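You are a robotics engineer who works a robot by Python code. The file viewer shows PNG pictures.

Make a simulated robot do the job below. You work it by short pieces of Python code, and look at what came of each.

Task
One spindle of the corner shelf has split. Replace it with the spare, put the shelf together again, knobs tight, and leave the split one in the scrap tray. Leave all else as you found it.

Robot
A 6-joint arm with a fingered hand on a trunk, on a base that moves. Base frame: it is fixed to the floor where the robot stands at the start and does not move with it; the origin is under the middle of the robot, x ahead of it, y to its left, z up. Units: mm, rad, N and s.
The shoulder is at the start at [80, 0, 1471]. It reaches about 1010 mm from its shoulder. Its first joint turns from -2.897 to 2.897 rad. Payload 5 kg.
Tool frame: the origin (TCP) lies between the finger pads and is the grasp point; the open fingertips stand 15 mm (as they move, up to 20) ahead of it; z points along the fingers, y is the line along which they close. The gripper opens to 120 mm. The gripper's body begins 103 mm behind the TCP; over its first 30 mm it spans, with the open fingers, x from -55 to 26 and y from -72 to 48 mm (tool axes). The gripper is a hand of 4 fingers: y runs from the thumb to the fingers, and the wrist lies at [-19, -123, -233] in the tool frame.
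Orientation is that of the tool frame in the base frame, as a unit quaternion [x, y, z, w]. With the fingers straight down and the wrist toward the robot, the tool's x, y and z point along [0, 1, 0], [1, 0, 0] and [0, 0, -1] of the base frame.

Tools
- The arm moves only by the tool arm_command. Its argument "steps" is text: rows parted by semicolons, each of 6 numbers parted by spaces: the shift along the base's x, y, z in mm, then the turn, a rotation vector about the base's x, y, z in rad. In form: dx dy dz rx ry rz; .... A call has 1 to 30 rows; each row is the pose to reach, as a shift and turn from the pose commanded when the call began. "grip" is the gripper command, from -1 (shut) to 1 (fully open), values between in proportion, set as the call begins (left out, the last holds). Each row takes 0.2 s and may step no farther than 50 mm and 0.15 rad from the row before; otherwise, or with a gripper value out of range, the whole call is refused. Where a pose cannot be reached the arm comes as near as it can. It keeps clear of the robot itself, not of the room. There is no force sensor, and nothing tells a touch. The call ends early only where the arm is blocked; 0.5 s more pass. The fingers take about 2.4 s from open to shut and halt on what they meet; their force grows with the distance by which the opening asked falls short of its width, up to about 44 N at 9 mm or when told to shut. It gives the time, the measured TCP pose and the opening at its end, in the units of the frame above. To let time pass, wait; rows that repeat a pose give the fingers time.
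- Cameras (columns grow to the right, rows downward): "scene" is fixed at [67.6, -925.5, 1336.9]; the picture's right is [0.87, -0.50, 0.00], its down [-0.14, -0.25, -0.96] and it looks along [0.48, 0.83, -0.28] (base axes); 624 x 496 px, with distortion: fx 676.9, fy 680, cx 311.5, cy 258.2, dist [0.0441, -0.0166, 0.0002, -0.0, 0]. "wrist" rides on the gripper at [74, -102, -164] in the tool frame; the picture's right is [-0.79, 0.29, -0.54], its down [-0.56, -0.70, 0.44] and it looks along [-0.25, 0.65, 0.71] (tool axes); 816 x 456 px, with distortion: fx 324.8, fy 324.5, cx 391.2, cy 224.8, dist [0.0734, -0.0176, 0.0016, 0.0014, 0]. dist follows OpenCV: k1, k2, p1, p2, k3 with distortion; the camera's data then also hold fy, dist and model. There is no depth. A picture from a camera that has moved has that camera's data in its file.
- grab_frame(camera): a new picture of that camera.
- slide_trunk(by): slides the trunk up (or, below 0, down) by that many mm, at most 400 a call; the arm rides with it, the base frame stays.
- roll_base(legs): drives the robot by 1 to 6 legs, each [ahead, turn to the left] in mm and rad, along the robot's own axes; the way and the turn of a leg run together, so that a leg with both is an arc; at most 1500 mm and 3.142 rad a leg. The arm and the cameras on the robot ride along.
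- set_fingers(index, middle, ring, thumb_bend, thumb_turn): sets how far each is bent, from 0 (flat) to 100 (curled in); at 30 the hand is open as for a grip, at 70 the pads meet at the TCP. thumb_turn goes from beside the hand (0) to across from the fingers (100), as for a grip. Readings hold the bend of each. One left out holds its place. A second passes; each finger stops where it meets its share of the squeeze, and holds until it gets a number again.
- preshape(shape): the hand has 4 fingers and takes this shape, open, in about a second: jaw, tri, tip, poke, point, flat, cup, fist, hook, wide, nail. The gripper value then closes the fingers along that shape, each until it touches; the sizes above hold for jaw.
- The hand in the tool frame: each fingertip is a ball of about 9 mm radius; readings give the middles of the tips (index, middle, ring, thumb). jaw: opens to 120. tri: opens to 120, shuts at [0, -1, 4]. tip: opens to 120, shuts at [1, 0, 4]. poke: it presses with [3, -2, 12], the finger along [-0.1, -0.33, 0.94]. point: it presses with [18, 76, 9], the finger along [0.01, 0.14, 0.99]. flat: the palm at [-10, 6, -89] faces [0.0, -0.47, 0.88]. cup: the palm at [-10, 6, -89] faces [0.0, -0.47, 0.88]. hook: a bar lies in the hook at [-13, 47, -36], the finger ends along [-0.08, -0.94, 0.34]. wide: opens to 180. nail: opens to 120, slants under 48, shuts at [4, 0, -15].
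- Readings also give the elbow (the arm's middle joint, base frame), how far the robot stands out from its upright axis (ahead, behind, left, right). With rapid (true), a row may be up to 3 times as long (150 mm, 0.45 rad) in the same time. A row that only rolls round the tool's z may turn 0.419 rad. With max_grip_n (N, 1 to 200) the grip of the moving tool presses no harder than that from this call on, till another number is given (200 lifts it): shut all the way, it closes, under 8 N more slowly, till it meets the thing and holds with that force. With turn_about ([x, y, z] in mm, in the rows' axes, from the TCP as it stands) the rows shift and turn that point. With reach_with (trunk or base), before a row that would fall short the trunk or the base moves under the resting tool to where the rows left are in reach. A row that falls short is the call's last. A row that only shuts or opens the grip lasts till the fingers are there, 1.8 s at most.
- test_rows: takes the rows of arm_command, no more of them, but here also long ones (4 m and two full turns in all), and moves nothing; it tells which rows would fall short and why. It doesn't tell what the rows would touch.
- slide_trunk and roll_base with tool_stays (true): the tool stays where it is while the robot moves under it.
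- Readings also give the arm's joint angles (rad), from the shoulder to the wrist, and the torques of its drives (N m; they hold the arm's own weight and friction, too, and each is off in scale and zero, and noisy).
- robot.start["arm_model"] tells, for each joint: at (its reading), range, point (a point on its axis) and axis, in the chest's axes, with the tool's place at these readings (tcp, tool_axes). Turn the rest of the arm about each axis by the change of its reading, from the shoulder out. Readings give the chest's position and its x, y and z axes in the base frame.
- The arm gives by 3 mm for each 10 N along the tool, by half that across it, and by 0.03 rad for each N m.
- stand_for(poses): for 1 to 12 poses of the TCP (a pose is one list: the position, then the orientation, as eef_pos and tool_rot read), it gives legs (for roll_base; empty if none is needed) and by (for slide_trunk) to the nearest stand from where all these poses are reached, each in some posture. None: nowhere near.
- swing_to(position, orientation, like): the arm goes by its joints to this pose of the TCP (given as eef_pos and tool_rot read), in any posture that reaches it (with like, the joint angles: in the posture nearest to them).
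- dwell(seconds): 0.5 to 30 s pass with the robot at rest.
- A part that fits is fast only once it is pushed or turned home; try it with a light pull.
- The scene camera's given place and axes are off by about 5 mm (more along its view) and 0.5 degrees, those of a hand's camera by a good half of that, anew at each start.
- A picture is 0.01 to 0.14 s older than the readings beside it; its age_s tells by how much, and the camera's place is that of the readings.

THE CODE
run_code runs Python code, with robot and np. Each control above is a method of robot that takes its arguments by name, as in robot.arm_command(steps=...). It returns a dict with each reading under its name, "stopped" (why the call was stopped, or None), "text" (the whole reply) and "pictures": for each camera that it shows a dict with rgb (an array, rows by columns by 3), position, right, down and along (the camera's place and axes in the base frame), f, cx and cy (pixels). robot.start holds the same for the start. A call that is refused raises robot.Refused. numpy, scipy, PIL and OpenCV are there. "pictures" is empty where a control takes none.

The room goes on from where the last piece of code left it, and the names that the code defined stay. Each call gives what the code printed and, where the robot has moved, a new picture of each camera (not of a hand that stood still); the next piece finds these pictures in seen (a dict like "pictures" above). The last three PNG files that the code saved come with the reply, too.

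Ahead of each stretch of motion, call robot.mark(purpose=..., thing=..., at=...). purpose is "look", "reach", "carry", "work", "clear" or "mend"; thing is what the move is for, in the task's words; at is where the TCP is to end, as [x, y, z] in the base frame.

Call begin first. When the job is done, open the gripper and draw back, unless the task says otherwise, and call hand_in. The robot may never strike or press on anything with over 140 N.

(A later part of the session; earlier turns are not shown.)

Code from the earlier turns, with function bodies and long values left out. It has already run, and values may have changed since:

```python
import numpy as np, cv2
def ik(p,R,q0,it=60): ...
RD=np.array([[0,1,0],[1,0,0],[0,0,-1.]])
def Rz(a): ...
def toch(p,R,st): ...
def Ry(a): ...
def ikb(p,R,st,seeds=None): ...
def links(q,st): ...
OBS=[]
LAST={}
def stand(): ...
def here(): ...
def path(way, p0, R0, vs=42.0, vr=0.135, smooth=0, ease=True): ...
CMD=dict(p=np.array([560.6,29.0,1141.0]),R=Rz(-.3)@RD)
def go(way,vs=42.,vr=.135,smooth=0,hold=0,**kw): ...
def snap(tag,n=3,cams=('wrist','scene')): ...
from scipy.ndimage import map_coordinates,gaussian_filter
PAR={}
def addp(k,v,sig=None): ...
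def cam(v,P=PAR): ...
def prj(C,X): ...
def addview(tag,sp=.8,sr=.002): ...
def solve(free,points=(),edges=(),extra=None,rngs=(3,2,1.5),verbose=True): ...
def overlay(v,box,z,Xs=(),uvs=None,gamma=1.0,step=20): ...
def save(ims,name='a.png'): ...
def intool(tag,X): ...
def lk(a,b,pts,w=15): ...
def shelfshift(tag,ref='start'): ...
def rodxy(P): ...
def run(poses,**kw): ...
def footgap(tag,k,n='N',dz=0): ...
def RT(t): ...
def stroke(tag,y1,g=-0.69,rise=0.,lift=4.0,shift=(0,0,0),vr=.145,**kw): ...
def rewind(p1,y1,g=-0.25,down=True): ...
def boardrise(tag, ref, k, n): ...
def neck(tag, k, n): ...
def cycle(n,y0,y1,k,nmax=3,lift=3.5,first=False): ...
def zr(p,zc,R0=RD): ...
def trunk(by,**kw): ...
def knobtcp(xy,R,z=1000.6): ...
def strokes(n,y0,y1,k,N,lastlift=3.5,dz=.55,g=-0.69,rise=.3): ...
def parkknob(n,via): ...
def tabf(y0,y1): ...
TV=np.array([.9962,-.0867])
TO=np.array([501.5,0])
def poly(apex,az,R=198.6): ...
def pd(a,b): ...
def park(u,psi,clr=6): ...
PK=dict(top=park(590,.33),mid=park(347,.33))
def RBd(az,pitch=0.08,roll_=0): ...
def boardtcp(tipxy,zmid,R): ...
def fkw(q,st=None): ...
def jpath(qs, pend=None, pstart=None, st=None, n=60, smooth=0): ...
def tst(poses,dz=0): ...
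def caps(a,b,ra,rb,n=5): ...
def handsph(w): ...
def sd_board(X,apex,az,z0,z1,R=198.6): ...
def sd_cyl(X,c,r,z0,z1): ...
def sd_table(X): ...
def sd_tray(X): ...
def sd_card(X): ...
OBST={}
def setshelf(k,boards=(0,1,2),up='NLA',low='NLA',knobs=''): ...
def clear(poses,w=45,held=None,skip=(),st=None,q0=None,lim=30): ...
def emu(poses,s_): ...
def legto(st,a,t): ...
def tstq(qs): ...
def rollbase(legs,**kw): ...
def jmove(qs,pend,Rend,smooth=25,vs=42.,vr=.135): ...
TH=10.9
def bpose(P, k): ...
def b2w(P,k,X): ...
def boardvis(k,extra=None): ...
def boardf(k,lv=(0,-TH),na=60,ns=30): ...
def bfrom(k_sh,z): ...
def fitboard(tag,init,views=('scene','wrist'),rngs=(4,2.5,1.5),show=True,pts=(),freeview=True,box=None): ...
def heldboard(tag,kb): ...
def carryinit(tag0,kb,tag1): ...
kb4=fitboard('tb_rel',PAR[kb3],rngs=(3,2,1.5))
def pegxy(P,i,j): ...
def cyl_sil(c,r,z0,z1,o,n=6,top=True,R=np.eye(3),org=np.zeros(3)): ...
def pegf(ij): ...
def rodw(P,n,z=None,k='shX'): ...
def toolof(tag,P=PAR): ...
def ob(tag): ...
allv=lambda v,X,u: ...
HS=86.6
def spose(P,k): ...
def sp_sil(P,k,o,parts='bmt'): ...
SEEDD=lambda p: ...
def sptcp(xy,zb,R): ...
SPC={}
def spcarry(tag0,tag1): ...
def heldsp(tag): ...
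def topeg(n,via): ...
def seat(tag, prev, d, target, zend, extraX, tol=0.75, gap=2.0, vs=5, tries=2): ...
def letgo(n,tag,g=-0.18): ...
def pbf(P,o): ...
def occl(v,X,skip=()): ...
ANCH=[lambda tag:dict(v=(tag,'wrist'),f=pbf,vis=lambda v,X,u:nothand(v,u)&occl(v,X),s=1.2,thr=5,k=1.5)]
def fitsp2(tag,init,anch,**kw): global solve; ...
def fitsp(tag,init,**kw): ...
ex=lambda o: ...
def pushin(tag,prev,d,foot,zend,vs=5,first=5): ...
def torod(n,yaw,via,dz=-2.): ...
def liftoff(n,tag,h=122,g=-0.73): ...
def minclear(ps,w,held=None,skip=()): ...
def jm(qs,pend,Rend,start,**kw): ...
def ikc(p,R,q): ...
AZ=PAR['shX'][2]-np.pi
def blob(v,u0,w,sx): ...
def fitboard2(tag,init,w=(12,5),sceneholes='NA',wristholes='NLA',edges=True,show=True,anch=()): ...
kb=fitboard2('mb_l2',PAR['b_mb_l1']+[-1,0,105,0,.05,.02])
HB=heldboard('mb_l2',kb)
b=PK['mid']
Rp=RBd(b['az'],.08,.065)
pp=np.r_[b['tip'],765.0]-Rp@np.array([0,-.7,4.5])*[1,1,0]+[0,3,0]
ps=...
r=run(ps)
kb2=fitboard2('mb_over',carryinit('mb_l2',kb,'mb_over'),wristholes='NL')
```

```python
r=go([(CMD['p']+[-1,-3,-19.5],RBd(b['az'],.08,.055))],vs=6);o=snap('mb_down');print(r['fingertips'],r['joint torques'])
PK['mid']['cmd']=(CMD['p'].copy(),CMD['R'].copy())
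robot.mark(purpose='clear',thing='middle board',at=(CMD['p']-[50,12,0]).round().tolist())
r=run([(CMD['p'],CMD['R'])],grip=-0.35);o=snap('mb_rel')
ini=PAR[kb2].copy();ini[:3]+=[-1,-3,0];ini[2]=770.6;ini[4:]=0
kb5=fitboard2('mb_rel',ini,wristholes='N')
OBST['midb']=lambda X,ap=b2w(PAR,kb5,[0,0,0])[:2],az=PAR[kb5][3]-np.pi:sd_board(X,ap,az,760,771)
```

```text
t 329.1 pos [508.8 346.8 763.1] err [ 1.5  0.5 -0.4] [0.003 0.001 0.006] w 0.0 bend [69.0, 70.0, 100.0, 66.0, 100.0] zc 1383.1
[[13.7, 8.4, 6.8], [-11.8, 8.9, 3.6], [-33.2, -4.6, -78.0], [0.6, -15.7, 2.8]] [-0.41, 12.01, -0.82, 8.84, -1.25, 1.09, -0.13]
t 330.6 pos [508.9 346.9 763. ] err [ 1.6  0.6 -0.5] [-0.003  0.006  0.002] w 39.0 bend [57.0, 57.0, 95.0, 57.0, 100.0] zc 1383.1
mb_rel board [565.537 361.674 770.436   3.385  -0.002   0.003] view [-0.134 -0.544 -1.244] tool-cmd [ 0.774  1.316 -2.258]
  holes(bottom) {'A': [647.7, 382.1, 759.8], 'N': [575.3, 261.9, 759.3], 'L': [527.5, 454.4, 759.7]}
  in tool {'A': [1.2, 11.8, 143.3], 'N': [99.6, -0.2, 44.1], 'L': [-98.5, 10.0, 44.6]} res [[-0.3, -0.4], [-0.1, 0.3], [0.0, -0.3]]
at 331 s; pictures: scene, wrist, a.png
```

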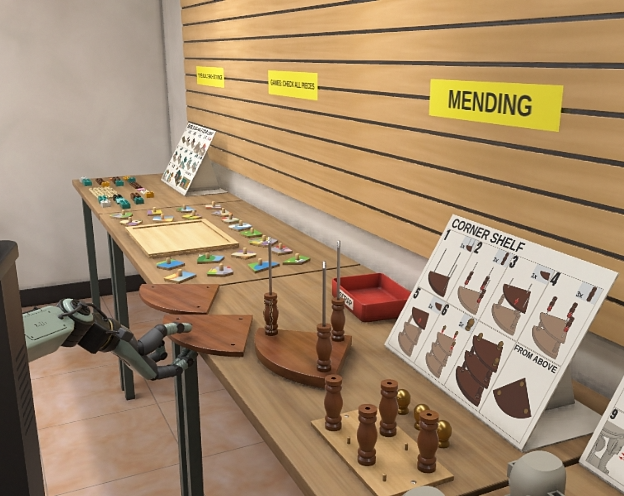

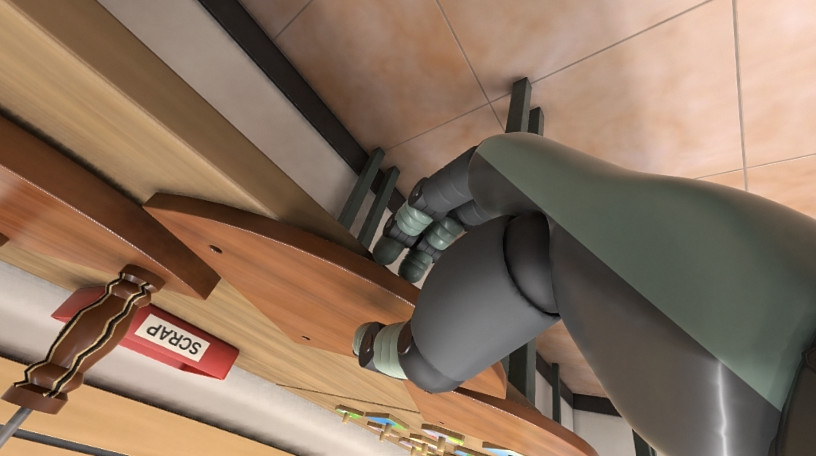

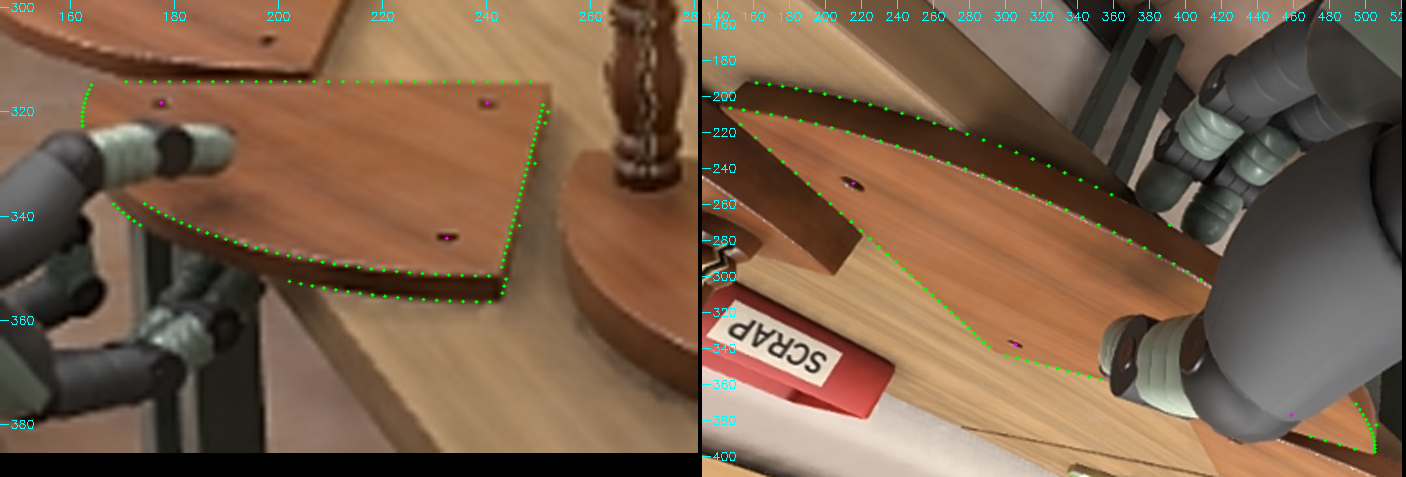

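```python
TAU=.42
def RL(yaw,tau=TAU): return Rz(yaw)@RD@Ry(tau)
def sptcp2(xy,zb,R,dz=-1.5): return np.r_[xy,zb+HS/2+dz]-R@np.array([0,1.0,4.3])
st=stand();setshelf('shX',boards=(0,),up='');rl=rodw(PAR,'L')[:2]
for yaw in(-1.4,-1.0,-.6,-.2,.2):
    R=RL(yaw);p=sptcp2(rl,781.3,R);q_,ok=ikb(p,R,st,[[st[2]-.35,.2,0,1.6,0,-1.2,.5]]);print('yaw',yaw,ok,np.round(q_,2),'wrist',np.round(links(q_,st)[2]))
    clear([(p+[0,0,z],R) for z in np.linspace(0,235,8)],48,q0=q_,lim=30)
    p=sptcp2(pegxy(PAR,0,0),766.1,R);q_,ok=ikb(p,R,st,[[st[2]+.3,.2,0,1.6,0,-1.2,.5]]);print('  spare',ok,np.round(q_,2));clear([(p+[0,0,z],R) for z in np.linspace(0,100,4)],48,q0=q_,lim=30)
```

```text
yaw -1.4 True [ 0.66  0.36  0.    1.37 -0.75 -1.63  2.04] wrist [ 523.  351. 1032.]
rows 8 bad 1 margin [2.21 1.51 0.79 1.99 0.   0.97] min|q6| 1.63 maxdq 0.09
{'sh_b0': (28, 0, [-11, 33, 5]), 'sh_rodL': (21, 0, [0, -33, 3]), 'sh_lowL': (9, 0, [0, -33, 3])}
  spare True [ 1.42 -0.01  0.    1.82 -0.5  -1.23  1.39]
rows 4 bad 0 margin [1.44 1.14 0.52 2.36 0.51 1.62] min|q6| 1.23 maxdq 0.09
{'spare': (9, 1, [0, -33, 3]), 'pegL': (28, 0, [-11, 47, -38])}
yaw -1.0 True [ 0.73  0.22  0.    1.58 -0.63 -1.38  1.64] wrist [ 494.  291. 1032.]
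rows 8 bad 0 margin [2.13 1.37 0.59 2.21 0.12 1.36] min|q6| 1.38 maxdq 0.08
{'sh_b0': (28, 0, [-11, 33, 5]), 'sh_rodL': (21, 0, [0, -33, 3]), 'sh_lowL': (9, 0, [0, -33, 3])}
  spare True [ 1.6  -0.04  0.    1.85 -0.11 -1.06  0.8 ]
rows 4 bad 0 margin [1.26 1.11 0.49 2.75 0.65 2.21] min|q6| 1.06 maxdq 0.1
{'spare': (9, 1, [0, -33, 3]), 'pegL': (24, 0, [-11, 43, -51]), 'pegN': (18, 0, [11, 46, -9])}
yaw -0.6 True [ 0.86  0.14  0.    1.68 -0.35 -1.15  1.15] wrist [ 490.  224. 1032.]
rows 8 bad 0 margin [2.   1.29 0.49 2.51 0.24 1.85] min|q6| 1.15 maxdq 0.09
{'sh_b0': (28, 0, [-11, 33, 5]), 'sh_rodL': (21, 0, [0, -33, 3]), 'sh_lowL': (9, 0, [0, -33, 3])}
  spare True [ 1.76  0.02  0.    1.78  0.32 -1.11  0.17]
rows 4 bad 0 margin [1.1  1.17 0.56 2.54 0.61 2.74] min|q6| 1.11 maxdq 0.09
{'spare': (9, 0, [0, -33, 3]), 'pegL': (10, 0, [-36, 30, -66]), 'pegN': (14, 0, [11, 47, -38])}
yaw -0.2 True [ 1.02  0.15  0.    1.67  0.06 -1.07  0.55] wrist [ 513.  161. 1032.]
rows 8 bad 0 margin [1.85 1.3  0.5  2.8  0.29 2.41] min|q6| 1.07 maxdq 0.1
{'sh_b0': (28, 0, [-11, 33, 5]), 'sh_rodL': (21, 0, [0, -33, 3]), 'sh_lowL': (9, 0, [0, -33, 3])}
  spare True [ 1.86  0.15  0.    1.62  0.6  -1.31 -0.3 ]
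rows 4 bad 0 margin [1.   1.3  0.72 2.26 0.46 2.7 ] min|q6| 1.31 maxdq 0.08
{'spare': (9, 0, [0, -33, 3]), 'pegL': (17, 0, [-36, 28, -78]), 'pegN': (7, 0, [-11, 47, -38])}
yaw 0.2 True [ 1.14  0.24  0.    1.55  0.43 -1.16 -0.  ] wrist [ 558.  112. 1032.]
rows 8 bad 0 margin [1.72 1.39 0.62 2.43 0.27 2.75] min|q6| 1.16 maxdq 0.09
{'sh_b0': (28, 0, [-11, 33, 5]), 'sh_rodL': (21, 0, [0, -33, 3]), 'sh_lowL': (9, 0, [0, -33, 3])}
  spare True [ 1.89  0.32  0.    1.39  0.73 -1.52 -0.68]
rows 4 bad 0 margin [0.97 1.47 0.94 2.12 0.28 2.33] min|q6| 1.52 maxdq 0.09
{'spare': (9, 0, [-11, 33, 5]), 'pegL': (23, 0, [-33, -8, -70]), 'pegN': (-2, 0, [-36, 32, -54])}
at 331 s; pictures: none, as the robot has not moved
```

```python
R1=RL(-.7);p1=sptcp2(rl,781.3,R1)-np.array([.3,.5,-.6]);dx=R1@np.array([1,0,0.]);dx[2]=0;dx/=np.linalg.norm(dx)
pre=p1-70*dx+[-8,0,25]
back=CMD['p']-CMD['R']@np.array([0,0,50])*[1,1,0];up=back+[6,0,75]
q0=np.array(LAST['joint angles']);qb=ikc(back,CMD['R'],q0);qu=ikc(up,CMD['R'],qb);qp=ikc(pre,R1,[.8,.2,0,1.6,-.4,-1.2,1.2])
qm=(qu+qp)/2;pm,Rm=fkw(qm);print(pm);qm=ikc([545,250,900],Rm,qm)
ps0=path([(back,CMD['R'])],CMD['p'],CMD['R'],vs=25,ease=False)
ps=jm([qb,qu,qm,qp],pre,R1,ps0[-1],smooth=20,vr=.145);ps2=path([(p1-35*dx+[0,0,5],R1),(p1,R1)],pre,R1,vs=22,smooth=20)
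Q=clear(ps0+ps+ps2,48,lim=35);print(tst(ps0+ps+ps2),minclear(ps,48))
if minclear(ps,48)>12 and tst(ps0+ps+ps2).startswith('every'):
    run(ps0+ps[:1],quiet=True)
    robot.mark(purpose='reach',thing='split spindle',at=p1.round().tolist())
    run(ps[1:]+ps2,grip=-0.18);snap('sp_o');fitsp('sp_o',np.r_[rl,781.3,0,0],sig=(1,1,.5,.005,.005))
    save([overlay(('sp_o','scene'),(200,200,360,350),5)],'b.png')
```

```text
[517.498 228.555 806.543]
rows 38 bad 0 margin [1.96 0.88 0.55 1.89 0.71 1.02] min|q6| 0.72 maxdq 0.13
{'table': (29, 0, [11, 33, 5]), 'midb': (13, 2, [-11, 33, 5]), 'sh_b0': (28, 37, [-11, 33, 5]), 'sh_rodL': (20, 36, [11, 33, 5]), 'sh_lowL': (8, 36, [11, 33, 5])}
every row is in reach 12.785704053247553
t 339.6 pos [656.3 247.5 827.7] err [1.6 0.3 0.1] [-0.006  0.004 -0.004] w 48.3 bend [54.0, 54.0, 95.0, 55.0, 100.0] zc 1383.1
sp_o spindle [656.876 248.101 781.868   0.004   0.002] in tool bottom [-17.138   0.871  41.646] mid [0.175 1.122 1.959] [34, 48, 0] tool-cmd [ 0.817  0.777 -0.737]
at 340 s; pictures: scene, wrist, a.png, b.png
```

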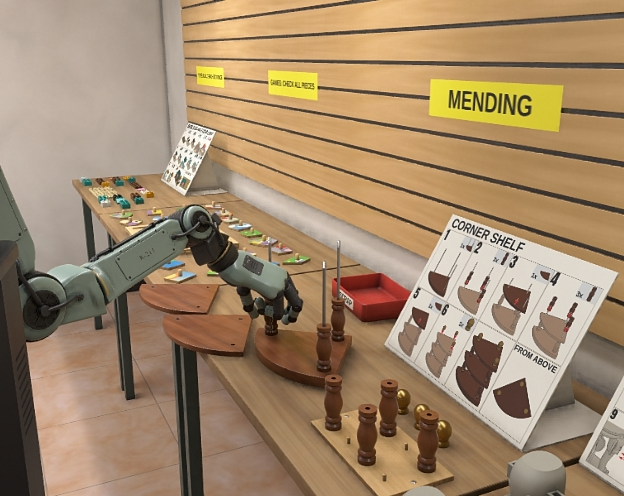

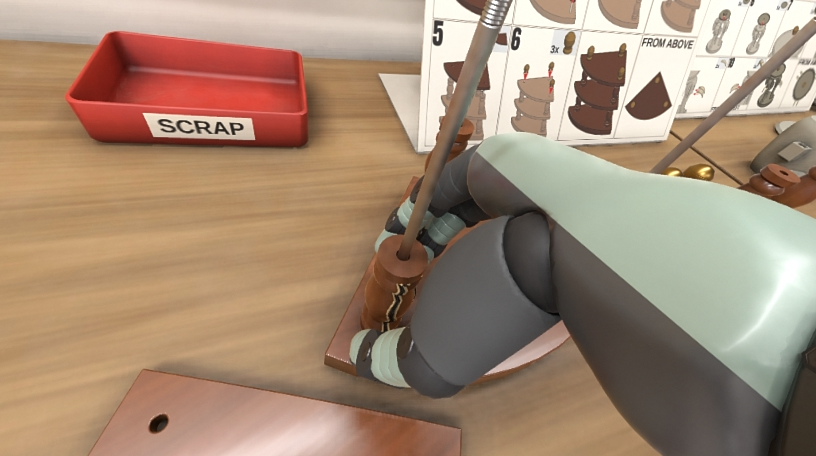

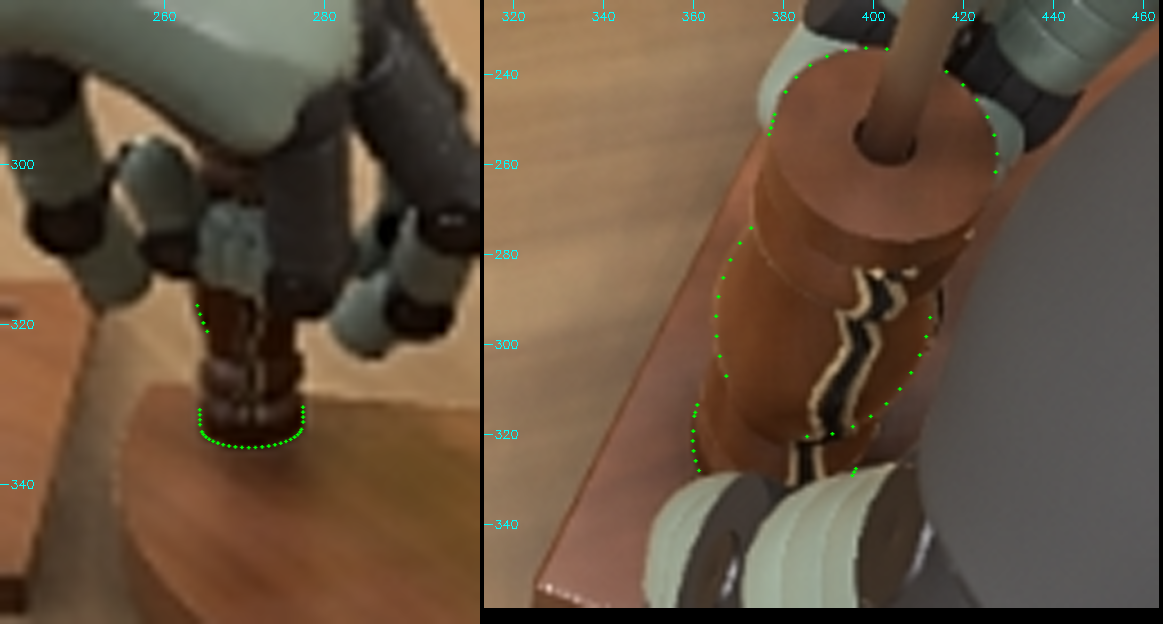

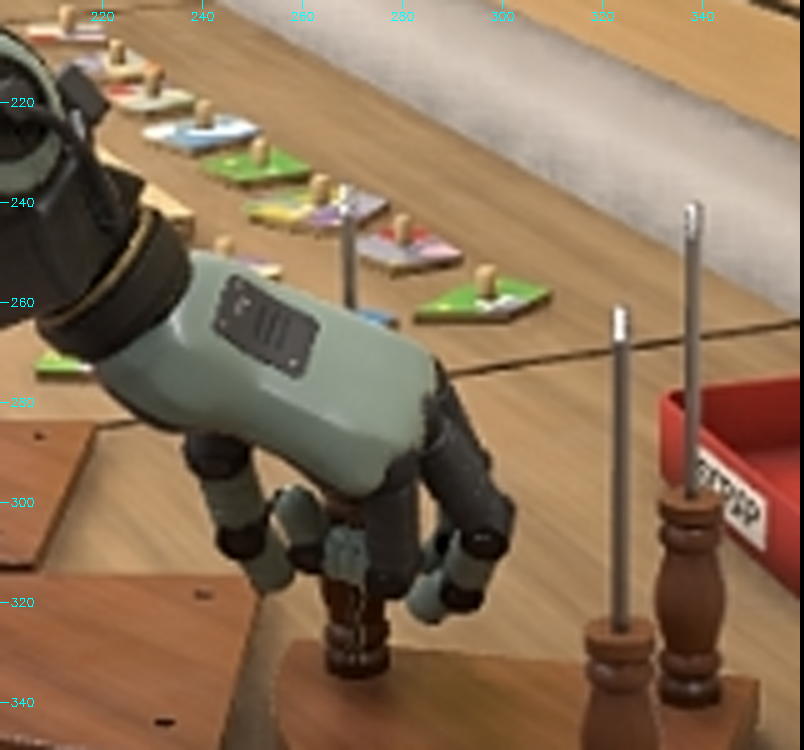

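```python
BP2=[(321,383),(351,340),(300,378),(324,262),(338,242)]
def baseshift(tag,ref): return np.round(lk(ob(ref)['scene']['rgb'],ob(tag)['scene']['rgb'],BP2,11).astype(float),1).tolist()
r=run([(CMD['p'],CMD['R'])],grip=-0.72);snap('sp_g');print(r['fingertips']);SPC['low']=(CMD['p'].copy(),CMD['R'].copy())
robot.mark(purpose='carry',thing='split spindle',at=[935,345,812])
r=go([(CMD['p']+[0,0,60],CMD['R'])],vs=15);snap('sp_l1');bs=baseshift('sp_l1','sp_o');print(r['fingertips'],bs)
ANCH_=ANCH;ANCH=[]
fitsp('sp_l1',PAR['sp_sp_o']+[0,0,60,0,0],show=None)
if np.abs(np.array(bs)[[0,3,4]]).max()<1.2:
    r=go([(CMD['p']+[0,0,163],CMD['R'])],vs=20);snap('sp_up',n=4);print(r['fingertips'],baseshift('sp_up','sp_o'));fitsp('sp_up',PAR['sp_sp_l1']+[0,0,163,0,0],sig=(4,4,4,.1,.1),rngs=(4,3,2,1.2))
```

```text
t 341.1 pos [654.7 249.6 825.8] err [ 0.   2.4 -1.8] [-0.008  0.003 -0.002] w 19.4 bend [65.0, 63.0, 98.0, 63.0, 100.0] zc 1383.1
[[12.1, 17.9, 3.4], [-11.2, 19.2, 4.0], [-33.3, -9.4, -71.0], [0.0, -17.0, 1.8]]
t 342.6 pos [656.2 248.9 887. ] err [ 1.5  1.7 -0.6] [-0.006  0.004 -0.004] w 20.3 bend [65.0, 64.0, 100.0, 63.0, 100.0] zc 1383.1
[[10.8, 17.0, 3.6], [-11.9, 18.0, 4.3], [-33.7, -5.0, -77.7], [0.1, -18.8, 2.7]] [[-0.0, -0.1], [-0.0, -0.1], [0.0, 0.0], [0.0, -0.0], [0.0, -0.1]]
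sp_l1 spindle [658.063 248.249 841.02    0.006  -0.003] in tool bottom [-17.222   2.404  42.303] mid [-0.082  2.548  2.54 ] [33, 30] tool-cmd [ 0.683  1.74  -0.953]
t 345.1 pos [ 652.1  246.5 1048.9] err [-2.6 -0.7 -1.7] [-0.005  0.002 -0.001] w 20.2 bend [64.0, 64.0, 100.0, 63.0, 100.0] zc 1383.1
[[11.1, 17.5, 2.9], [-11.2, 19.0, 4.2], [-33.7, -5.0, -77.7], [0.1, -18.8, 2.7]] [[-0.0, -0.1], [0.0, -0.0], [-0.1, 0.0], [0.1, 0.0], [-0.1, -0.5]]
sp_up spindle [ 656.738  246.623 1004.756    0.007   -0.038] in tool bottom [-15.924   3.325  41.222] mid [0.364 2.355 1.114] [30, 31] tool-cmd [-1.877  0.088 -1.734]
at 345 s; pictures: scene, wrist, a.png
```

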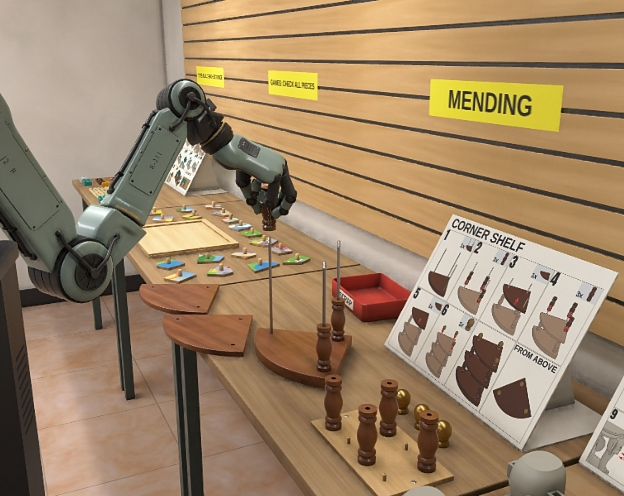

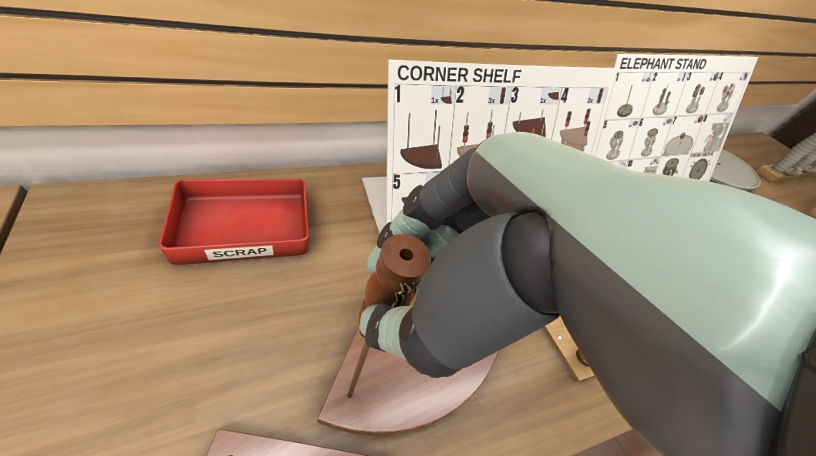

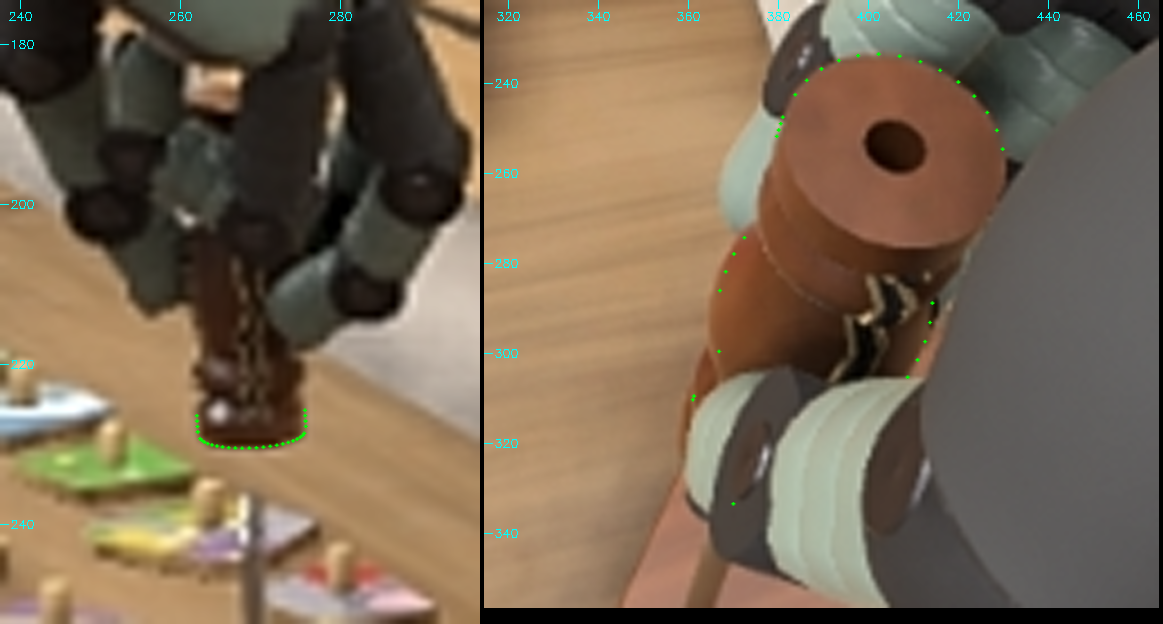

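```python
import inspect
print(CMD); print(here()); print(stand())
print(OBST.keys())
```

```text
{'p': array([ 654.677,  247.165, 1050.626]), 'R': array([[ 0.588,  0.765,  0.263],
       [ 0.698, -0.644,  0.312],
       [ 0.408,  0.   , -0.913]]), 'yaw': 1.9}
(array([ 652.1,  246.5, 1048.9]), array([[ 0.59 ,  0.764,  0.261],
       [ 0.7  , -0.645,  0.307],
       [ 0.403,  0.002, -0.915]]))
(59.7, -10.4, np.float64(1.2358582640590459), 1383.1)
dict_keys(['table', 'tray', 'card', 'spare', 'knobN', 'knobL', 'knobA', 'eleph', 'topb', 'pegL', 'pegN', 'pegA', 'midb', 'sh_b0', 'sh_rodA', 'sh_lowA', 'sh_rodN', 'sh_lowN', 'sh_rodL', 'sh_lowL'])
at 345 s; pictures: none, as the robot has not moved
```

```python
o=snap('sp_up2')
print(o.keys())
from PIL import Image
Image.fromarray(robot.grab_frame(camera='scene')['pictures']['scene']['rgb']).resize((1248,992),Image.LANCZOS).save('a.png')
Image.fromarray(robot.grab_frame(camera='wrist')['pictures']['wrist']['rgb']).resize((1632,912),Image.LANCZOS).save('b.png')
```

```text
dict_keys(['tag', 'wrist', 'scene', 'r', 'cmd'])
at 345 s; pictures: a.png, b.png
```

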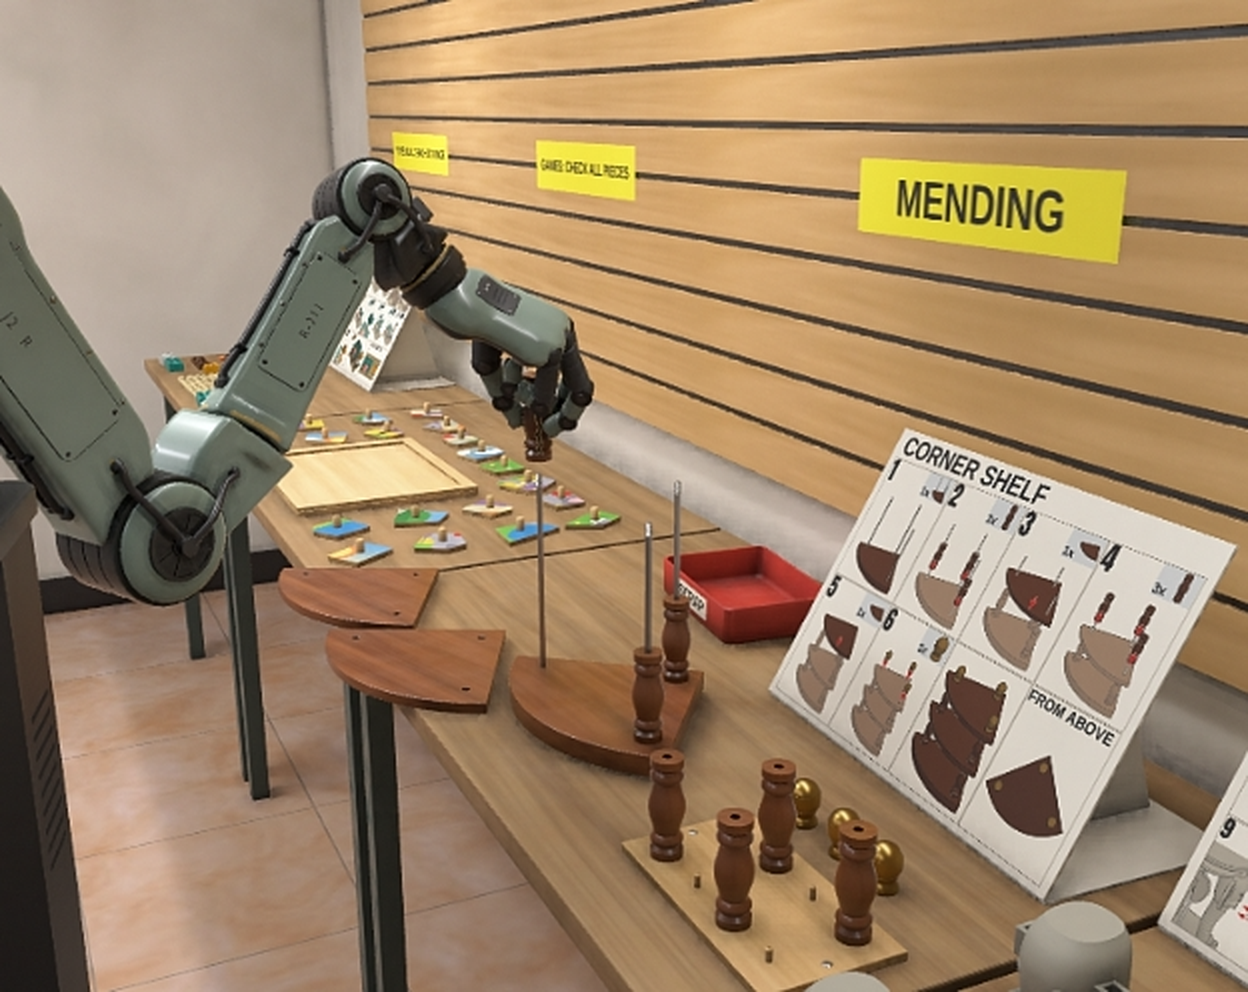

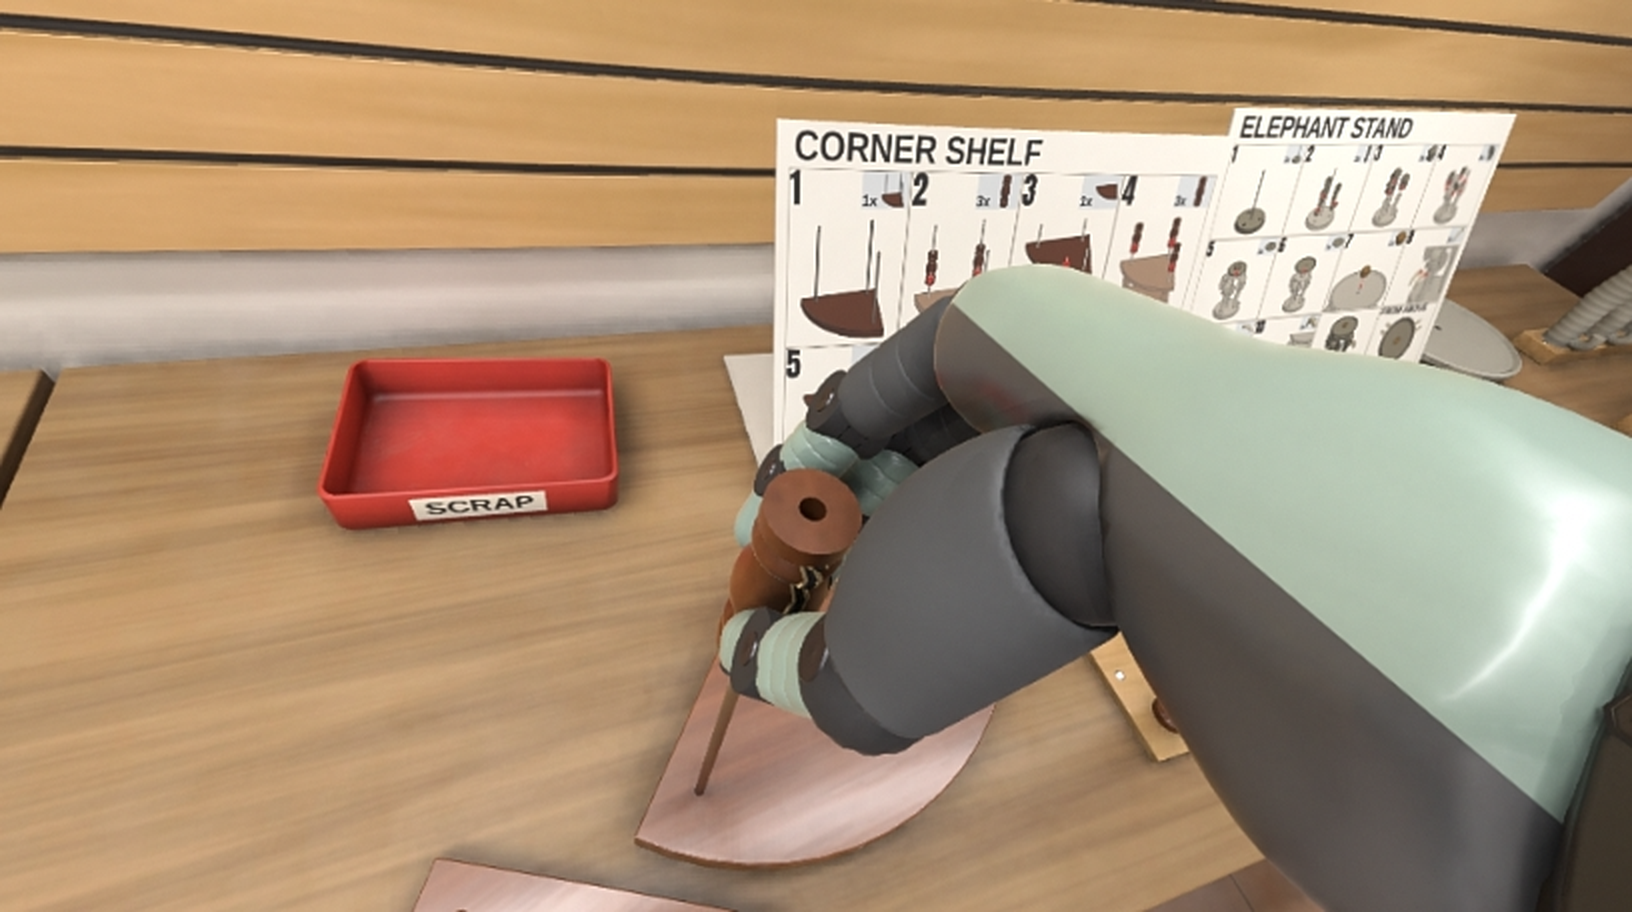

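```python
print(robot.start['stands out'])
print([ (o['tag'],o['r']['stands out'],o['r']['robot x, y, heading']) for o in OBS[::25]])
s0=stand();Hs=heldsp('sp_up');b=intool('sp_up',PAR['sp_sp_up'][:3]);print(b,PAR['sp_sp_up'])
q0=np.array(LAST['joint angles'])
import io,contextlib
def armclear(p,R,st_,q,held=None,w=20,skip=()):
    q,ok=ik(*toch(p,R,st_),q,150)
    if not ok: return None
    l=links(q,st_);S=handsph(w);A=np.vstack([np.c_[p+S[:,:3]@R.T,S[:,3]],caps(l[2],l[1],48,65,10)])
    d={n:(f_(A[:,:3])-A[:,3]).min() for n,f_ in OBST.items() if n not in skip};n=min(d,key=d.get)
    return n,round(d[n]),np.round(q,2),l[1].round()
for roll_ in (0,80,120,160,220):
  for zc in (1383,1300):
    st_=(s0[0]+roll_*np.cos(s0[2]),s0[1]+roll_*np.sin(s0[2]),s0[2],zc)
    for yaw in(-.4,-.7,-1.0):
        R=RL(yaw);p=np.array([932,345,765])-R@b
        r=armclear(p,R,st_,q0,skip=('tray','table'))
        if r: print(roll_,zc,yaw,r)
```

```text
[538.0, 296.0, 649.0, 338.0]
[('start', [538.0, 296.0, 649.0, 338.0], [-1.4, -0.6, 0.001]), ('kN_down', [339.0, 296.0, 338.0, 651.0], [91.4, 40.1, 0.878]), ('kA_t5', [580.0, 296.0, 338.0, 627.0], [91.4, 40.1, 0.878]), ('sN_c2', [296.0, 296.0, 338.0, 676.0], [58.9, -10.3, 1.236])]
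[-15.924   3.325  41.222] [ 656.738  246.623 1004.756    0.007   -0.038]
80 1300 -0.4 ('sh_rodL', -8, array([ 1.02,  0.87,  0.  ,  0.65, -0.12, -0.78,  0.82]), array([ 442.,  214., 1069.]))
80 1300 -0.7 ('sh_rodL', 18, array([ 0.94,  0.9 ,  0.  ,  0.61, -0.45, -0.86,  1.32]), array([ 440.,  240., 1076.]))
120 1300 -0.4 ('sh_rodL', -16, array([ 1.07,  0.78,  0.  ,  0.84, -0.07, -0.86,  0.73]), array([ 435.,  231., 1037.]))
120 1300 -0.7 ('sh_rodL', 15, array([ 0.99,  0.78,  0.  ,  0.83, -0.38, -0.95,  1.2 ]), array([ 431.,  255., 1039.]))
120 1300 -1.0 ('sh_rodL', 53, array([ 0.92,  0.88,  0.  ,  0.65, -0.62, -1.05,  1.65]), array([ 446.,  284., 1069.]))
160 1383 -0.4 ('sh_rodL', 11, array([ 1.12,  0.77,  0.  ,  0.62, -0.02, -0.63,  0.67]), array([ 447.,  251., 1116.]))
160 1383 -0.7 ('sh_rodL', 34, array([ 1.04,  0.75,  0.  ,  0.64, -0.41, -0.72,  1.25]), array([ 440.,  275., 1113.]))
160 1383 -1.0 ('sh_rodL', 79, array([ 0.97,  0.89,  0.  ,  0.36, -0.73, -0.8 ,  1.81]), array([ 468.,  307., 1158.]))
160 1300 -0.4 ('sh_rodL', -18, array([ 1.12,  0.71,  0.  ,  0.97, -0.02, -0.92,  0.66]), array([ 431.,  249., 1016.]))
160 1300 -0.7 ('sh_rodL', 17, array([ 1.04,  0.7 ,  0.  ,  0.98, -0.32, -0.99,  1.12]), array([ 426.,  272., 1014.]))
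160 1300 -1.0 ('sh_rodL', 54, array([ 0.97,  0.77,  0.  ,  0.86, -0.56, -1.11,  1.53]), array([ 438.,  298., 1034.]))
220 1383 -0.4 ('sh_rodL', 6, array([ 1.21,  0.65,  0.  ,  0.83,  0.07, -0.73,  0.53]), array([ 436.,  280., 1083.]))
220 1383 -0.7 ('sh_rodL', 34, array([ 1.13,  0.63,  0.  ,  0.88, -0.3 , -0.8 ,  1.08]), array([ 427.,  302., 1076.]))
220 1383 -1.0 ('sh_rodL', 74, array([ 1.05,  0.68,  0.  ,  0.78, -0.58, -0.92,  1.56]), array([ 440.,  327., 1091.]))
220 1300 -0.4 ('sh_rodL', -15, array([ 1.21,  0.63,  0.  ,  1.11,  0.06, -0.99,  0.55]), array([430., 280., 994.]))
220 1300 -0.7 ('sh_rodL', 23, array([ 1.13,  0.61,  0.  ,  1.15, -0.25, -1.04,  1.  ]), array([422., 301., 989.]))
220 1300 -1.0 ('sh_rodL', 62, array([ 1.05,  0.65,  0.  ,  1.07, -0.5 , -1.15,  1.4 ]), array([ 431.,  325., 1000.]))
at 345 s; pictures: none, as the robot has not moved
```

```python
TR=np.array([(928,437),(1056,413),(1022,220),(887,246)],float)
def ring(C,z,n=12): return np.vstack([np.c_[np.linspace(C[i],C[(i+1)%4],n),np.full(n,z)] for i in range(4)])
save([overlay(('sp_up2','wrist'),(140,160,330,280),4,[ring(TR,799)]),overlay(('sp_up2','scene'),(320,255,430,335),6,[ring(TR,799)])])
tc=TR.mean(0);tl=(TR[0]+TR[1]-TR[2]-TR[3])/2;tw=(TR[1]+TR[2]-TR[0]-TR[3])/2;print(tc,tl,tw,np.linalg.norm(tl),np.linalg.norm(tw))
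ul=tl/np.linalg.norm(tl);uw=np.array([ul[1],-ul[0]])
def sd_traywall(X):
    a=np.abs((X[:,:2]-tc)@ul)-np.linalg.norm(tl)/2+4;c=np.abs((X[:,:2]-tc)@uw)-np.linalg.norm(tw)/2+4
    d=np.abs(np.where((a<0)&(c<0),np.maximum(a,c),np.hypot(np.maximum(a,0),np.maximum(c,0))))-5
    return np.where(X[:,2]>799,np.hypot(np.maximum(d,0),X[:,2]-799),d)
OBST['tray']=sd_traywall
org,Rs_=spose(PAR,'sp_sp_up');ax_t=toolof('sp_up')[1].T@Rs_[:,2];print(ax_t)
def laypose(yaw,tau,c):
    R=RL(yaw,tau);a=R@ax_t;zf=763+14.5*np.sqrt(1-a[2]**2);cen=np.r_[c,zf+a[2]*HS/2]
    return cen-R@(b+ax_t*HS/2),R,np.degrees(np.arccos(a[2]))
for roll_ in (120,160,200,240):
  for zc in (1383,):
    st_=(s0[0]+roll_*np.cos(s0[2]),s0[1]+roll_*np.sin(s0[2]),s0[2],zc)
    for tau in(-.6,-.75):
      for yaw in(0,.3,.6,.9):
        p,R,tilt=laypose(yaw,tau,tc-12*uw)
        for sd in (q0,[1.1,.7,0,.8,1,-1,-.5]):
          r=armclear(p,R,st_,np.array(sd),w=45,skip=('table',))
          if r: print(roll_,zc,tau,yaw,round(tilt),p.round(),r);break
```

```text
[973.25 329.  ] [ 37.5 192. ] [131.5 -25. ] 195.62783544270994 133.8553323554949
[ 0.376 -0.022 -0.926]
200 1383 -0.6 0.9 56 [960. 330. 800.] ('tray', 10, array([ 1.16,  0.85,  0.  ,  0.42,  0.31, -0.44, -1.25]), array([ 481.,  280., 1142.]))
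200 1383 -0.75 0.9 65 [960. 330. 795.] ('tray', 4, array([ 1.12,  0.76,  0.  ,  0.53,  0.13, -0.34, -1.15]), array([ 457.,  288., 1113.]))
240 1383 -0.6 0.6 56 [959. 330. 800.] ('tray', 5, array([ 1.13,  0.75,  0.  ,  0.61, -0.22, -0.52, -0.56]), array([ 470.,  323., 1113.]))
240 1383 -0.6 0.9 56 [960. 330. 800.] ('tray', 10, array([ 1.21,  0.74,  0.  ,  0.64,  0.33, -0.56, -1.29]), array([ 467.,  298., 1107.]))
240 1383 -0.75 0.6 65 [959. 330. 795.] ('tray', -1, array([ 1.09,  0.73,  0.  ,  0.58, -0.55, -0.44, -0.32]), array([ 461.,  335., 1104.]))
240 1383 -0.75 0.9 65 [960. 330. 795.] ('tray', 4, array([ 1.18,  0.66,  0.  ,  0.71,  0.22, -0.43, -1.26]), array([ 445.,  306., 1086.]))
at 345 s; pictures: a.png
```

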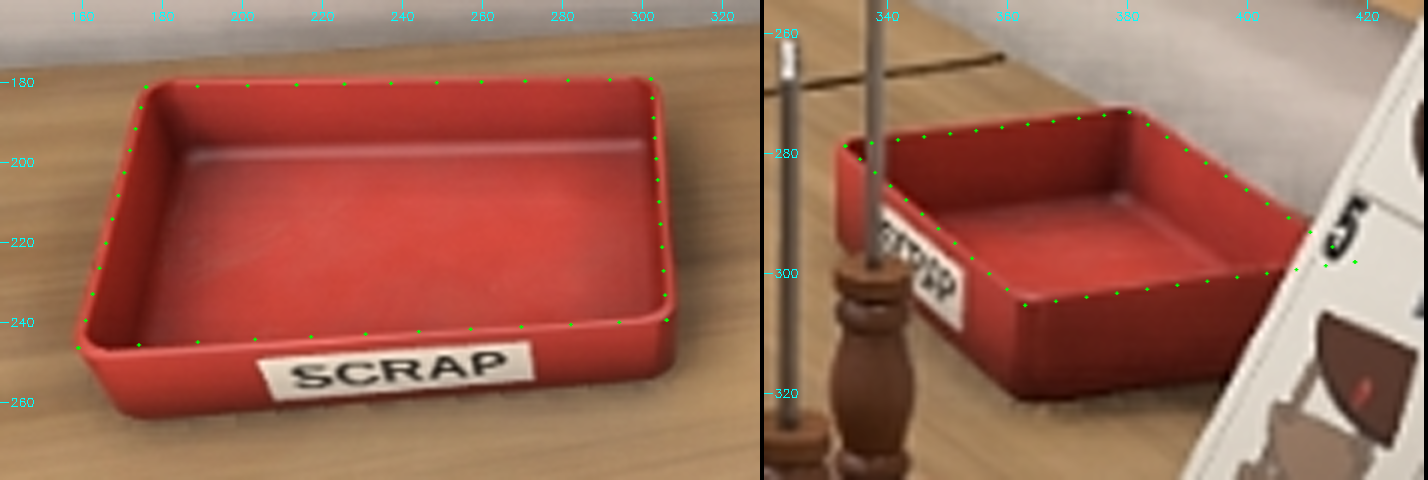

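```python
roll_=260;dxy=roll_*np.array([np.cos(s0[2]),np.sin(s0[2]),0]);stT=(s0[0]+dxy[0],s0[1]+dxy[1],s0[2],s0[3])
for yaw,tau,c in [(.7,-.6,tc-3*uw),(.7,-.65,tc-3*uw+15*ul),(.6,-.6,tc-3*uw+10*ul),(.8,-.65,tc+10*ul)]:
    p,R,tilt=laypose(yaw,tau,c);print(yaw,tau,p.round(1),round(tilt))
    ps=path([(p+[-15,10,130],R),(p+[0,0,45],R),(p+[0,0,2],R)],CMD['p']+dxy,CMD['R'],smooth=40)
    Q=clear(ps,20,held=Hs,st=stT,lim=70);print(Q[-1].round(2))
    clear([(p,R)],42,st=stT,q0=Q[-1],lim=40)
```

```text
0.7 -0.6 [968.3 328.3 800.1] 56
rows 17 bad 0 margin [1.67 1.43 0.54 2.46 0.27 2.04] min|q6| 0.53 maxdq 0.19
{'table': (8, 16, [-11, 3, 29]), 'tray': (19, 16, [0, -30, -20]), 'sh_rodL': (46, 16, [28, -238, -321])}
[ 1.19  0.74  0.    0.64  0.02 -0.53 -0.88]
rows 1 bad 0 margin [1.67 1.42 0.59 2.84 1.49 2.12] min|q6| 0.52 maxdq 0
{'table': (20, 0, [11, 30, 5]), 'tray': (13, 0, [0, -41, -20])}
0.7 -0.65 [971.1 343.1 798.7] 59
rows 17 bad 0 margin [1.71 1.43 0.54 2.46 0.27 2.04] min|q6| 0.48 maxdq 0.2
{'table': (8, 16, [-11, 3, 29]), 'tray': (17, 16, [0, -30, -20]), 'sh_rodL': (58, 16, [18, -240, -323])}
[ 1.16  0.74  0.    0.62 -0.09 -0.48 -0.78]
rows 1 bad 0 margin [1.71 1.42 0.57 2.77 1.54 2.22] min|q6| 0.47 maxdq 0
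{'table': (18, 0, [11, 30, 5]), 'tray': (11, 0, [0, -41, -20])}
0.6 -0.6 [970.1 338.3 800.1] 56
rows 16 bad 0 margin [1.71 1.4  0.54 2.46 0.27 2.04] min|q6| 0.51 maxdq 0.2
{'table': (8, 15, [-11, 3, 29]), 'tray': (18, 15, [0, -30, -20]), 'sh_rodL': (65, 15, [11, -248, -314])}
[ 1.15  0.77  0.    0.58 -0.2  -0.51 -0.59]
rows 1 bad 0 margin [1.71 1.39 0.53 2.66 1.51 2.41] min|q6| 0.5 maxdq 0
{'table': (20, 0, [11, 30, 5]), 'tray': (11, 0, [0, -41, -20])}
0.8 -0.65 [973.3 337.4 798.7] 59
rows 18 bad 0 margin [1.67 1.43 0.53 2.46 0.27 1.93] min|q6| 0.48 maxdq 0.19
{'table': (8, 17, [-11, 3, 29]), 'tray': (21, 17, [-11, 3, 29]), 'sh_rodL': (43, 17, [30, -227, -332])}
[ 1.19  0.74  0.    0.62  0.14 -0.48 -1.07]
rows 1 bad 0 margin [1.67 1.42 0.57 2.72 1.54 1.92] min|q6| 0.47 maxdq 0
{'table': (18, 0, [11, 30, 5]), 'tray': (15, 0, [0, -41, -20])}
at 345 s; pictures: none, as the robot has not moved
```

```python
STAND_B=stand()
pT,RT,tilt=laypose(.7,-.65,tc-2*uw+10*ul)
robot.mark(purpose='carry',thing='split spindle',at=pT.round().tolist())
rollbase([[260,0]])
ps=path([(pT+[-15,10,130],RT),(pT+[0,0,45],RT),(pT+[0,0,14],RT)],CMD['p'],CMD['R'],smooth=40)
Q=clear(ps,20,held=Hs,lim=70)
assert minclear(ps,20,Hs)>10
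run(ps);snap('sp_tray');print(LAST['width'],LAST['fingertips'],LAST['joint angles'])
PAR['sp_sp_tray']=PAR['sp_sp_up'].copy()
p1,R1=toolof('sp_tray');X=p1+np.array([b+ax_t*s for s in np.linspace(0,HS,8)])@R1.T;print(X[[0,-1]])
save([overlay(('sp_tray','wrist'),(280,140,560,400),3,[ring(TR,799),X]),overlay(('sp_tray','scene'),(320,220,450,340),6,[ring(TR,799),X])])
```

```text
base None [ 144.6    233.8      1.238 1383.6  ] [ 736.5  492.6 1049.9] [-2.555  0.031 -0.726] [-0.004  0.003 -0.001]
rows 17 bad 0 margin [1.7  1.44 0.54 2.46 0.27 2.04] min|q6| 0.53 maxdq 0.19
{'table': (20, 16, [-11, 3, 29]), 'tray': (24, 16, [-11, 3, 29]), 'sh_rodL': (57, 16, [24, -241, -318])}
t 351.7 pos [971.2 338.  809.7] err [ 0.  0. -3.] [-0.001 -0.008 -0.002] w 20.1 bend [65.0, 64.0, 100.0, 63.0, 100.0] zc 1383.9
20.1 [[10.7, 17.0, 5.3], [-12.1, 19.4, 4.1], [-33.7, -5.0, -77.7], [0.1, -19.1, 2.5]] [1.166, 0.719, 0.0, 0.682, -0.086, -0.511, -0.796]
[[998.808 311.232 787.7  ]
 [949.077 367.109 831.336]]
at 352 s; pictures: scene, wrist, a.png
```

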